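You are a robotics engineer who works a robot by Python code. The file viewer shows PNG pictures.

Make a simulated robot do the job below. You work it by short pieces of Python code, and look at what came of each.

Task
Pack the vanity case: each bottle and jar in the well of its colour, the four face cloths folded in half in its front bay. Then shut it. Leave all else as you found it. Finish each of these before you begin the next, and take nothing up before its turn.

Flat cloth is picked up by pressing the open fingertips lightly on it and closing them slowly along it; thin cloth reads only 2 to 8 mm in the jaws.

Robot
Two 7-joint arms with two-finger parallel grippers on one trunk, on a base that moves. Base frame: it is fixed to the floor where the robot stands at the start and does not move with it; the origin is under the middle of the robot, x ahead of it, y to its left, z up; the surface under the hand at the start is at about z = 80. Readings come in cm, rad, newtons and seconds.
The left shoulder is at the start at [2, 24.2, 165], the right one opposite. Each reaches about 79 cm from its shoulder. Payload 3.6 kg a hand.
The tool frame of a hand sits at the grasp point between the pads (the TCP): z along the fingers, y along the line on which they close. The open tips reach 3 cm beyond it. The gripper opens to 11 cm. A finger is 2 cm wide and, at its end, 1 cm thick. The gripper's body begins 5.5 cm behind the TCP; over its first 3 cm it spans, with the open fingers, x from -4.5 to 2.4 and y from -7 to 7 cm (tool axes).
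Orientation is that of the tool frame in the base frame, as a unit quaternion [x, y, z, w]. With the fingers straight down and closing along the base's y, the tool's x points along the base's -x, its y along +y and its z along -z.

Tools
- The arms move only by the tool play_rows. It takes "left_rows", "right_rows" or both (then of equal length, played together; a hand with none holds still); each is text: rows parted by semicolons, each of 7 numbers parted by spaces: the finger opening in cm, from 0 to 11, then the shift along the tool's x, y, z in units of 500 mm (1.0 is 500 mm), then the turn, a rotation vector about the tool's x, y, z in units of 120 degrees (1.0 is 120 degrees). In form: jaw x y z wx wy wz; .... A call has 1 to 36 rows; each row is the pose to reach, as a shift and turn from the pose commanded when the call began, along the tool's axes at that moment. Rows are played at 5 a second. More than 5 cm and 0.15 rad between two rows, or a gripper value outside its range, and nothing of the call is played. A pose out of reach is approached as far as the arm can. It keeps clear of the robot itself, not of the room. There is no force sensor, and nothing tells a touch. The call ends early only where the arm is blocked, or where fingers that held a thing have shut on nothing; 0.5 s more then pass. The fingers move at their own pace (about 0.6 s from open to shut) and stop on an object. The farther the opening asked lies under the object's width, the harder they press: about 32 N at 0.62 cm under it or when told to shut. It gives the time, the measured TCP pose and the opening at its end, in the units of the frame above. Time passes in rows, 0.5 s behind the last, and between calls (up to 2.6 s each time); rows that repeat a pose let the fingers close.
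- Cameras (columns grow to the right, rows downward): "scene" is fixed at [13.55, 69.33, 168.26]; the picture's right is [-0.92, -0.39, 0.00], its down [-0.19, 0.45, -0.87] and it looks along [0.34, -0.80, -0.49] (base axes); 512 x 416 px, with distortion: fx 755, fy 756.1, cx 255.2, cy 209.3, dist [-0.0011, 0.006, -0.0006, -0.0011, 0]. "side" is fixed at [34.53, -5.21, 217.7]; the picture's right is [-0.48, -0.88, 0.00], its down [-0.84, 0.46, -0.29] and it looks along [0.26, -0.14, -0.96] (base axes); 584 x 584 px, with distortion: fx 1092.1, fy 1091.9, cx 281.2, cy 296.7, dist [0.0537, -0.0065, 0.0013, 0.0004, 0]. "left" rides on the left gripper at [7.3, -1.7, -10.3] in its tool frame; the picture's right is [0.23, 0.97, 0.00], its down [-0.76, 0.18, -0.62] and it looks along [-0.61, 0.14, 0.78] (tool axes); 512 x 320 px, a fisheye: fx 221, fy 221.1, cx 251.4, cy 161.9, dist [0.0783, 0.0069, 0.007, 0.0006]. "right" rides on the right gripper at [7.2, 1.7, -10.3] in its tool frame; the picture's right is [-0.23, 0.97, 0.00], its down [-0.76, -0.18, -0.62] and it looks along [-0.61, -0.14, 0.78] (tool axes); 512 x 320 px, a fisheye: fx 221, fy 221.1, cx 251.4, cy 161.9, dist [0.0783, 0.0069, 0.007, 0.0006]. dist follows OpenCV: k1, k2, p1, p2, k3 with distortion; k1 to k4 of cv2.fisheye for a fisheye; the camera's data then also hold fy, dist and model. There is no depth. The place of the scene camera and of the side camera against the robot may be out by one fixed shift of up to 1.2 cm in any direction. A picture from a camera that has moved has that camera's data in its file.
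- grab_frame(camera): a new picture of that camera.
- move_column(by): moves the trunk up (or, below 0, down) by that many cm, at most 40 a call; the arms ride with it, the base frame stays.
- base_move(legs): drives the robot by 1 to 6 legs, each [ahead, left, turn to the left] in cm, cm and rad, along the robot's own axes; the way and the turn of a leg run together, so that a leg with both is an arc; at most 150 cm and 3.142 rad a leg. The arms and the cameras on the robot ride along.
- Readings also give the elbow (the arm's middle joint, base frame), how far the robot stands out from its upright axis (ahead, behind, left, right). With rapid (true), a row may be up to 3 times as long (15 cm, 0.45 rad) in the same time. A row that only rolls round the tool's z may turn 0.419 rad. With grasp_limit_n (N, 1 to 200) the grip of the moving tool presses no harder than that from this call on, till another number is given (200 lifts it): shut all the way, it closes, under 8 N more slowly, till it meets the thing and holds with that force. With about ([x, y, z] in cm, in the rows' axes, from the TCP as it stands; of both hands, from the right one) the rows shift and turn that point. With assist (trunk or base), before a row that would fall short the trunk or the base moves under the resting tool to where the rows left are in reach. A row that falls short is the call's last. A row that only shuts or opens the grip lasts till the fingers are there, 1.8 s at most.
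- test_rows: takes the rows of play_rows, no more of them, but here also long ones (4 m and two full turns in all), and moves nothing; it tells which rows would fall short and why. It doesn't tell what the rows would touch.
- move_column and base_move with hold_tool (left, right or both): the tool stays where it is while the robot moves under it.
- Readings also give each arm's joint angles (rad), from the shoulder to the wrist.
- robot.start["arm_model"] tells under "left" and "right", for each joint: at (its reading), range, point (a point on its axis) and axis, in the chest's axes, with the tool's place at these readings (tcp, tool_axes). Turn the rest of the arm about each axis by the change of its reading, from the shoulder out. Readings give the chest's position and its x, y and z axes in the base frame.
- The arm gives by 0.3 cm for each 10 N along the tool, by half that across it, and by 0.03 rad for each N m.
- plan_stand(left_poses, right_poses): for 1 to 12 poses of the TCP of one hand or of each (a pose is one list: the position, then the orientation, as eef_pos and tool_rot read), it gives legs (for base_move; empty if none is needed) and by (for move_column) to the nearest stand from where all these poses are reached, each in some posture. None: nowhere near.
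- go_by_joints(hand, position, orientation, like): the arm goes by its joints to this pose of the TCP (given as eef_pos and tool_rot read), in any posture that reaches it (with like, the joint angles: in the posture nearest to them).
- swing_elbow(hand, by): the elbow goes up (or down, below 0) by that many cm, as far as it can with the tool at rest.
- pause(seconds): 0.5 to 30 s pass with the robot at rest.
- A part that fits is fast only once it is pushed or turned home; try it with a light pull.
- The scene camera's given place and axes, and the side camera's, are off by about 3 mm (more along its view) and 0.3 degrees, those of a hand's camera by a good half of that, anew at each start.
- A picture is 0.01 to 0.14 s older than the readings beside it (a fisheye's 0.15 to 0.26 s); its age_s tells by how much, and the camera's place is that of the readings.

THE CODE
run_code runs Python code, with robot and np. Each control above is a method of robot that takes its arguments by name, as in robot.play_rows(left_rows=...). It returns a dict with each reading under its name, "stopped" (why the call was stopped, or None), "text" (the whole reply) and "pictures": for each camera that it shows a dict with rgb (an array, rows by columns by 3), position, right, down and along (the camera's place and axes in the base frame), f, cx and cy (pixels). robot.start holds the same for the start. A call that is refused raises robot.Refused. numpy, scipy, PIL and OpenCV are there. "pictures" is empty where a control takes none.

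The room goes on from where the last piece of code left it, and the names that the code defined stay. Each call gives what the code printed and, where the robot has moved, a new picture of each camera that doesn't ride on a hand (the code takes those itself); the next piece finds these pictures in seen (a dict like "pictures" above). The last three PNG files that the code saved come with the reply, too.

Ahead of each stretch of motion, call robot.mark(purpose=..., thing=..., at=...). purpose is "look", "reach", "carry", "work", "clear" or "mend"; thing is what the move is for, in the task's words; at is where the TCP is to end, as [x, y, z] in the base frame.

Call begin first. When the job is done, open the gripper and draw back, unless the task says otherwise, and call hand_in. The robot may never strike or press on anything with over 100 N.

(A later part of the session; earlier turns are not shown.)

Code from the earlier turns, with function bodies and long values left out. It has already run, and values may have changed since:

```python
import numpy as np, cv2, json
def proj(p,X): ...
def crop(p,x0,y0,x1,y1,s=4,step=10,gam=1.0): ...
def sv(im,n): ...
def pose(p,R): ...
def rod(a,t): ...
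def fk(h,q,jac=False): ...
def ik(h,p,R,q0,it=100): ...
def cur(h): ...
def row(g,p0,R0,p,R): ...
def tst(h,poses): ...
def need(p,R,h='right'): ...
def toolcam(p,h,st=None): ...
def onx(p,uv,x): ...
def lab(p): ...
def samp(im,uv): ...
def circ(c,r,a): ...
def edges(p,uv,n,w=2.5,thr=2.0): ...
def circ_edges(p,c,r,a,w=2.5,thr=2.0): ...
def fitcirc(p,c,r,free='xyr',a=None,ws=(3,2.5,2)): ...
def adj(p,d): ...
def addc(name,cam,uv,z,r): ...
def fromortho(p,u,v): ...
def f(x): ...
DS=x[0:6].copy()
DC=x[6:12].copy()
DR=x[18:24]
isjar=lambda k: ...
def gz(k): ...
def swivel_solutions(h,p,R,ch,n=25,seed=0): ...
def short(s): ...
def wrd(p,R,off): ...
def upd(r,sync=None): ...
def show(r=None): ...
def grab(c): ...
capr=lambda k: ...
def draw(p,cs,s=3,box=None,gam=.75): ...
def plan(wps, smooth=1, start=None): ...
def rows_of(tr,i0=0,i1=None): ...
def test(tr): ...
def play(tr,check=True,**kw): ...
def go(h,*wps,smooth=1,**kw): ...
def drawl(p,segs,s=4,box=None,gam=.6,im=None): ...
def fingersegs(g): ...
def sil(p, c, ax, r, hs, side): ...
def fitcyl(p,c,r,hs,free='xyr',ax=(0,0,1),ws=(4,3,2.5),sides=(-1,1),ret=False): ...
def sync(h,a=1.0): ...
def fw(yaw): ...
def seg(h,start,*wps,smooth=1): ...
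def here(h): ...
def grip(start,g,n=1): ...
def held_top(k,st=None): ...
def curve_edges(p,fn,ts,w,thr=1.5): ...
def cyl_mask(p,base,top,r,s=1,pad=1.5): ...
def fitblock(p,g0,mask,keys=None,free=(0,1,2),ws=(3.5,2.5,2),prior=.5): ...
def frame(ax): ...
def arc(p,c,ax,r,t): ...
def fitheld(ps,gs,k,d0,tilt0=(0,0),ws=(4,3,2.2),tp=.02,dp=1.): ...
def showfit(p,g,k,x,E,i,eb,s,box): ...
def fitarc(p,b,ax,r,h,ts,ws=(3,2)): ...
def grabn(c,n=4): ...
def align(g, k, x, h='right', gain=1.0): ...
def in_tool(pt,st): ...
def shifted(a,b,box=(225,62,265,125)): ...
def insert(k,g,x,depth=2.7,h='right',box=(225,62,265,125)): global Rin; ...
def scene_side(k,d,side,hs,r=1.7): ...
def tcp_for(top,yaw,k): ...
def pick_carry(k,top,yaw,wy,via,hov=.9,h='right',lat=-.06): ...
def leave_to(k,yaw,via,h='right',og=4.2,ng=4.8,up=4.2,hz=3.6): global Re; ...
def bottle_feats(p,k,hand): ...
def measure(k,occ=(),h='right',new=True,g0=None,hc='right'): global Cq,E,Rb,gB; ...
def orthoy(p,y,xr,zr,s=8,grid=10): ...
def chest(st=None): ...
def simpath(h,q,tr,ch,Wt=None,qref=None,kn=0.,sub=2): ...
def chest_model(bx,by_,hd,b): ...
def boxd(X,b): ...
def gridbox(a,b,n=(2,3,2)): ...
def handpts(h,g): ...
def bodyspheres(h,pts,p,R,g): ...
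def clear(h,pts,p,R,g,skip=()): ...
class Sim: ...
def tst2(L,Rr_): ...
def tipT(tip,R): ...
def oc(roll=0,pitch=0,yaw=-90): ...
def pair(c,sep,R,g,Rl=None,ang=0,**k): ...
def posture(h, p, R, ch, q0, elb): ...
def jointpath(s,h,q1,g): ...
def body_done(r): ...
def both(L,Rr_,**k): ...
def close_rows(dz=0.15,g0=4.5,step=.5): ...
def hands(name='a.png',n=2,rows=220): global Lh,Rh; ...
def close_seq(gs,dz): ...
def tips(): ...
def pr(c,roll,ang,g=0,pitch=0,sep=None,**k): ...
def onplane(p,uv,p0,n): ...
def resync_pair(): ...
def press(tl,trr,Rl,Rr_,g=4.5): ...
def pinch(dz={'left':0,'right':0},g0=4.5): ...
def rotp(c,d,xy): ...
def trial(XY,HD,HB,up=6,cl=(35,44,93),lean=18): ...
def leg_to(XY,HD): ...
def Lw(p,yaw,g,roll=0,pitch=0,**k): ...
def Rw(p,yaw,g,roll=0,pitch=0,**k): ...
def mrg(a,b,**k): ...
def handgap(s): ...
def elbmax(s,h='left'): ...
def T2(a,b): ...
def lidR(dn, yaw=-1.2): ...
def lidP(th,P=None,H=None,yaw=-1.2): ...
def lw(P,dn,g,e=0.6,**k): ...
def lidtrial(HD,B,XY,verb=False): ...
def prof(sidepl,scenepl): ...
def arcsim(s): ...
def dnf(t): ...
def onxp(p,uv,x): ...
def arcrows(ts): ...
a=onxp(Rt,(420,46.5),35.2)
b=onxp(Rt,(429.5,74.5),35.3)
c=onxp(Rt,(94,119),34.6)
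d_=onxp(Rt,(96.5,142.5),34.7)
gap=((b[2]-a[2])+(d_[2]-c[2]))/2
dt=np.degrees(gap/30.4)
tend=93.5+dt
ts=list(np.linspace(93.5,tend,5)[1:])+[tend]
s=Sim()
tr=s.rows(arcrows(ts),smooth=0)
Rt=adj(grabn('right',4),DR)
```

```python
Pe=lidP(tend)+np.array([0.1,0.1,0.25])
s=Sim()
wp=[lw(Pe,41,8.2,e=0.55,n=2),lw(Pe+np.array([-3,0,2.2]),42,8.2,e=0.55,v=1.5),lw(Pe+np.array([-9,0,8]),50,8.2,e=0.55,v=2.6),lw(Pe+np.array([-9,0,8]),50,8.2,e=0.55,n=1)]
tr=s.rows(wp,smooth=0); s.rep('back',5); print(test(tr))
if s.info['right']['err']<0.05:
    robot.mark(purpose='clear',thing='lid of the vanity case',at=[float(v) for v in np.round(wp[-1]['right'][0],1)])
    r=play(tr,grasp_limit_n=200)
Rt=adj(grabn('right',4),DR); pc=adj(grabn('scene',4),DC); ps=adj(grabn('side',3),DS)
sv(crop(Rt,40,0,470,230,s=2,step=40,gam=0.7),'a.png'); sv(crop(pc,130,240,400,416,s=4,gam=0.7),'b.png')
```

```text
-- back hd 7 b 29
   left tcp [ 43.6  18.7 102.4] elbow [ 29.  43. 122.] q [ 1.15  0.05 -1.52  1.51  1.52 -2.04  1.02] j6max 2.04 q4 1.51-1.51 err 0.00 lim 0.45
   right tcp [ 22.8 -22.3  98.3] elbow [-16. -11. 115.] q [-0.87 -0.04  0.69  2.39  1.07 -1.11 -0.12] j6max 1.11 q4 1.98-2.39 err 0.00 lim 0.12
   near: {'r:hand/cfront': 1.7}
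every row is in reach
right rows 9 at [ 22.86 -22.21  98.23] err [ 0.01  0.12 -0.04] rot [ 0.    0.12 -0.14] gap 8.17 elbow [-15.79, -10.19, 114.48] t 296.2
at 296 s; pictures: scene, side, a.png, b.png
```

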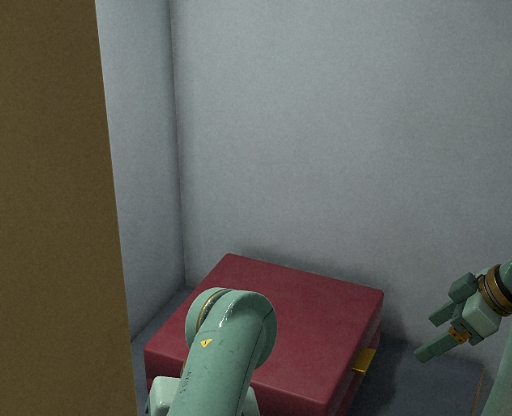

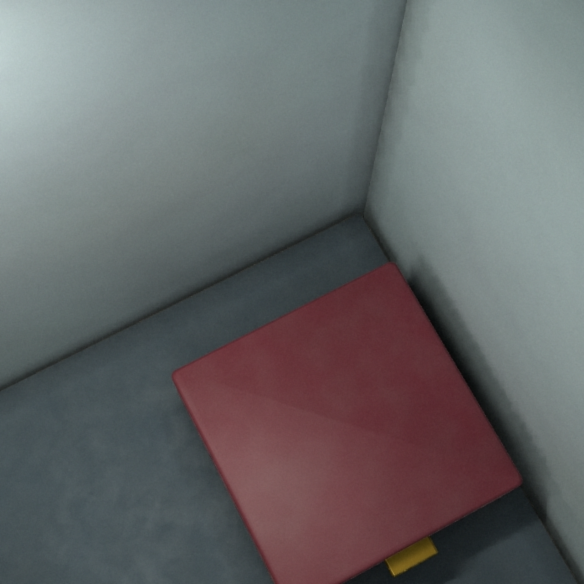

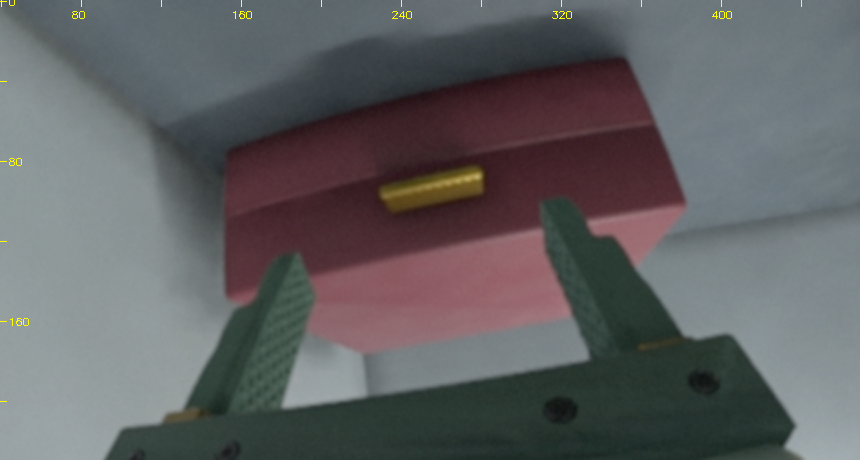

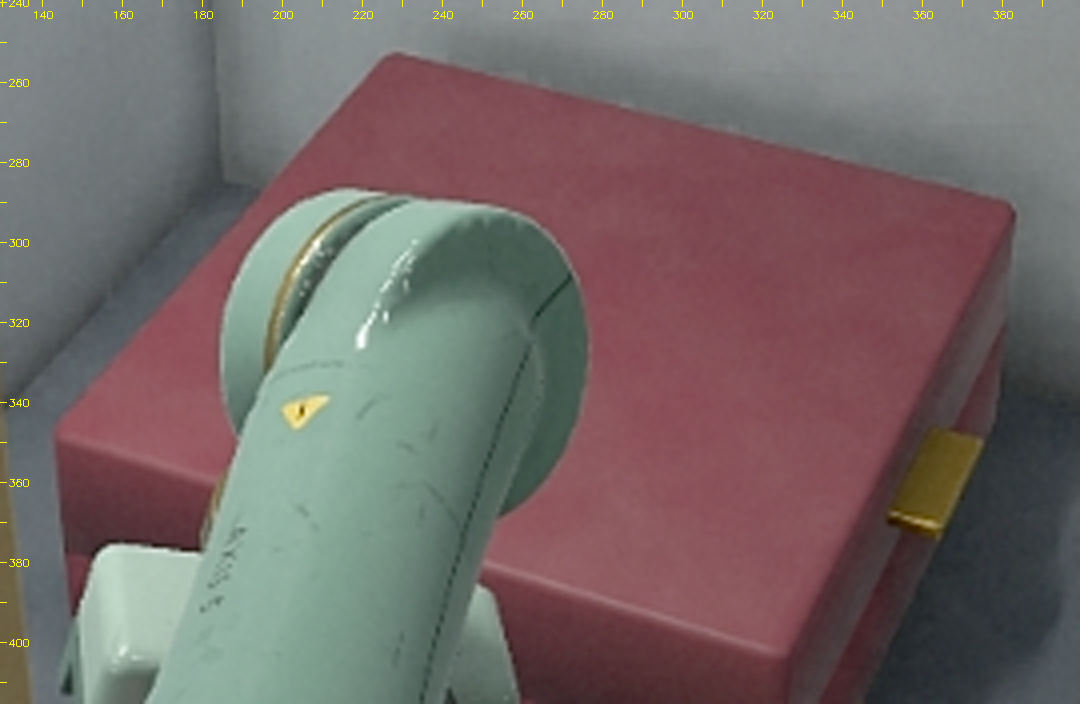

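Request:
hand_in()

```text
Handed in.
```

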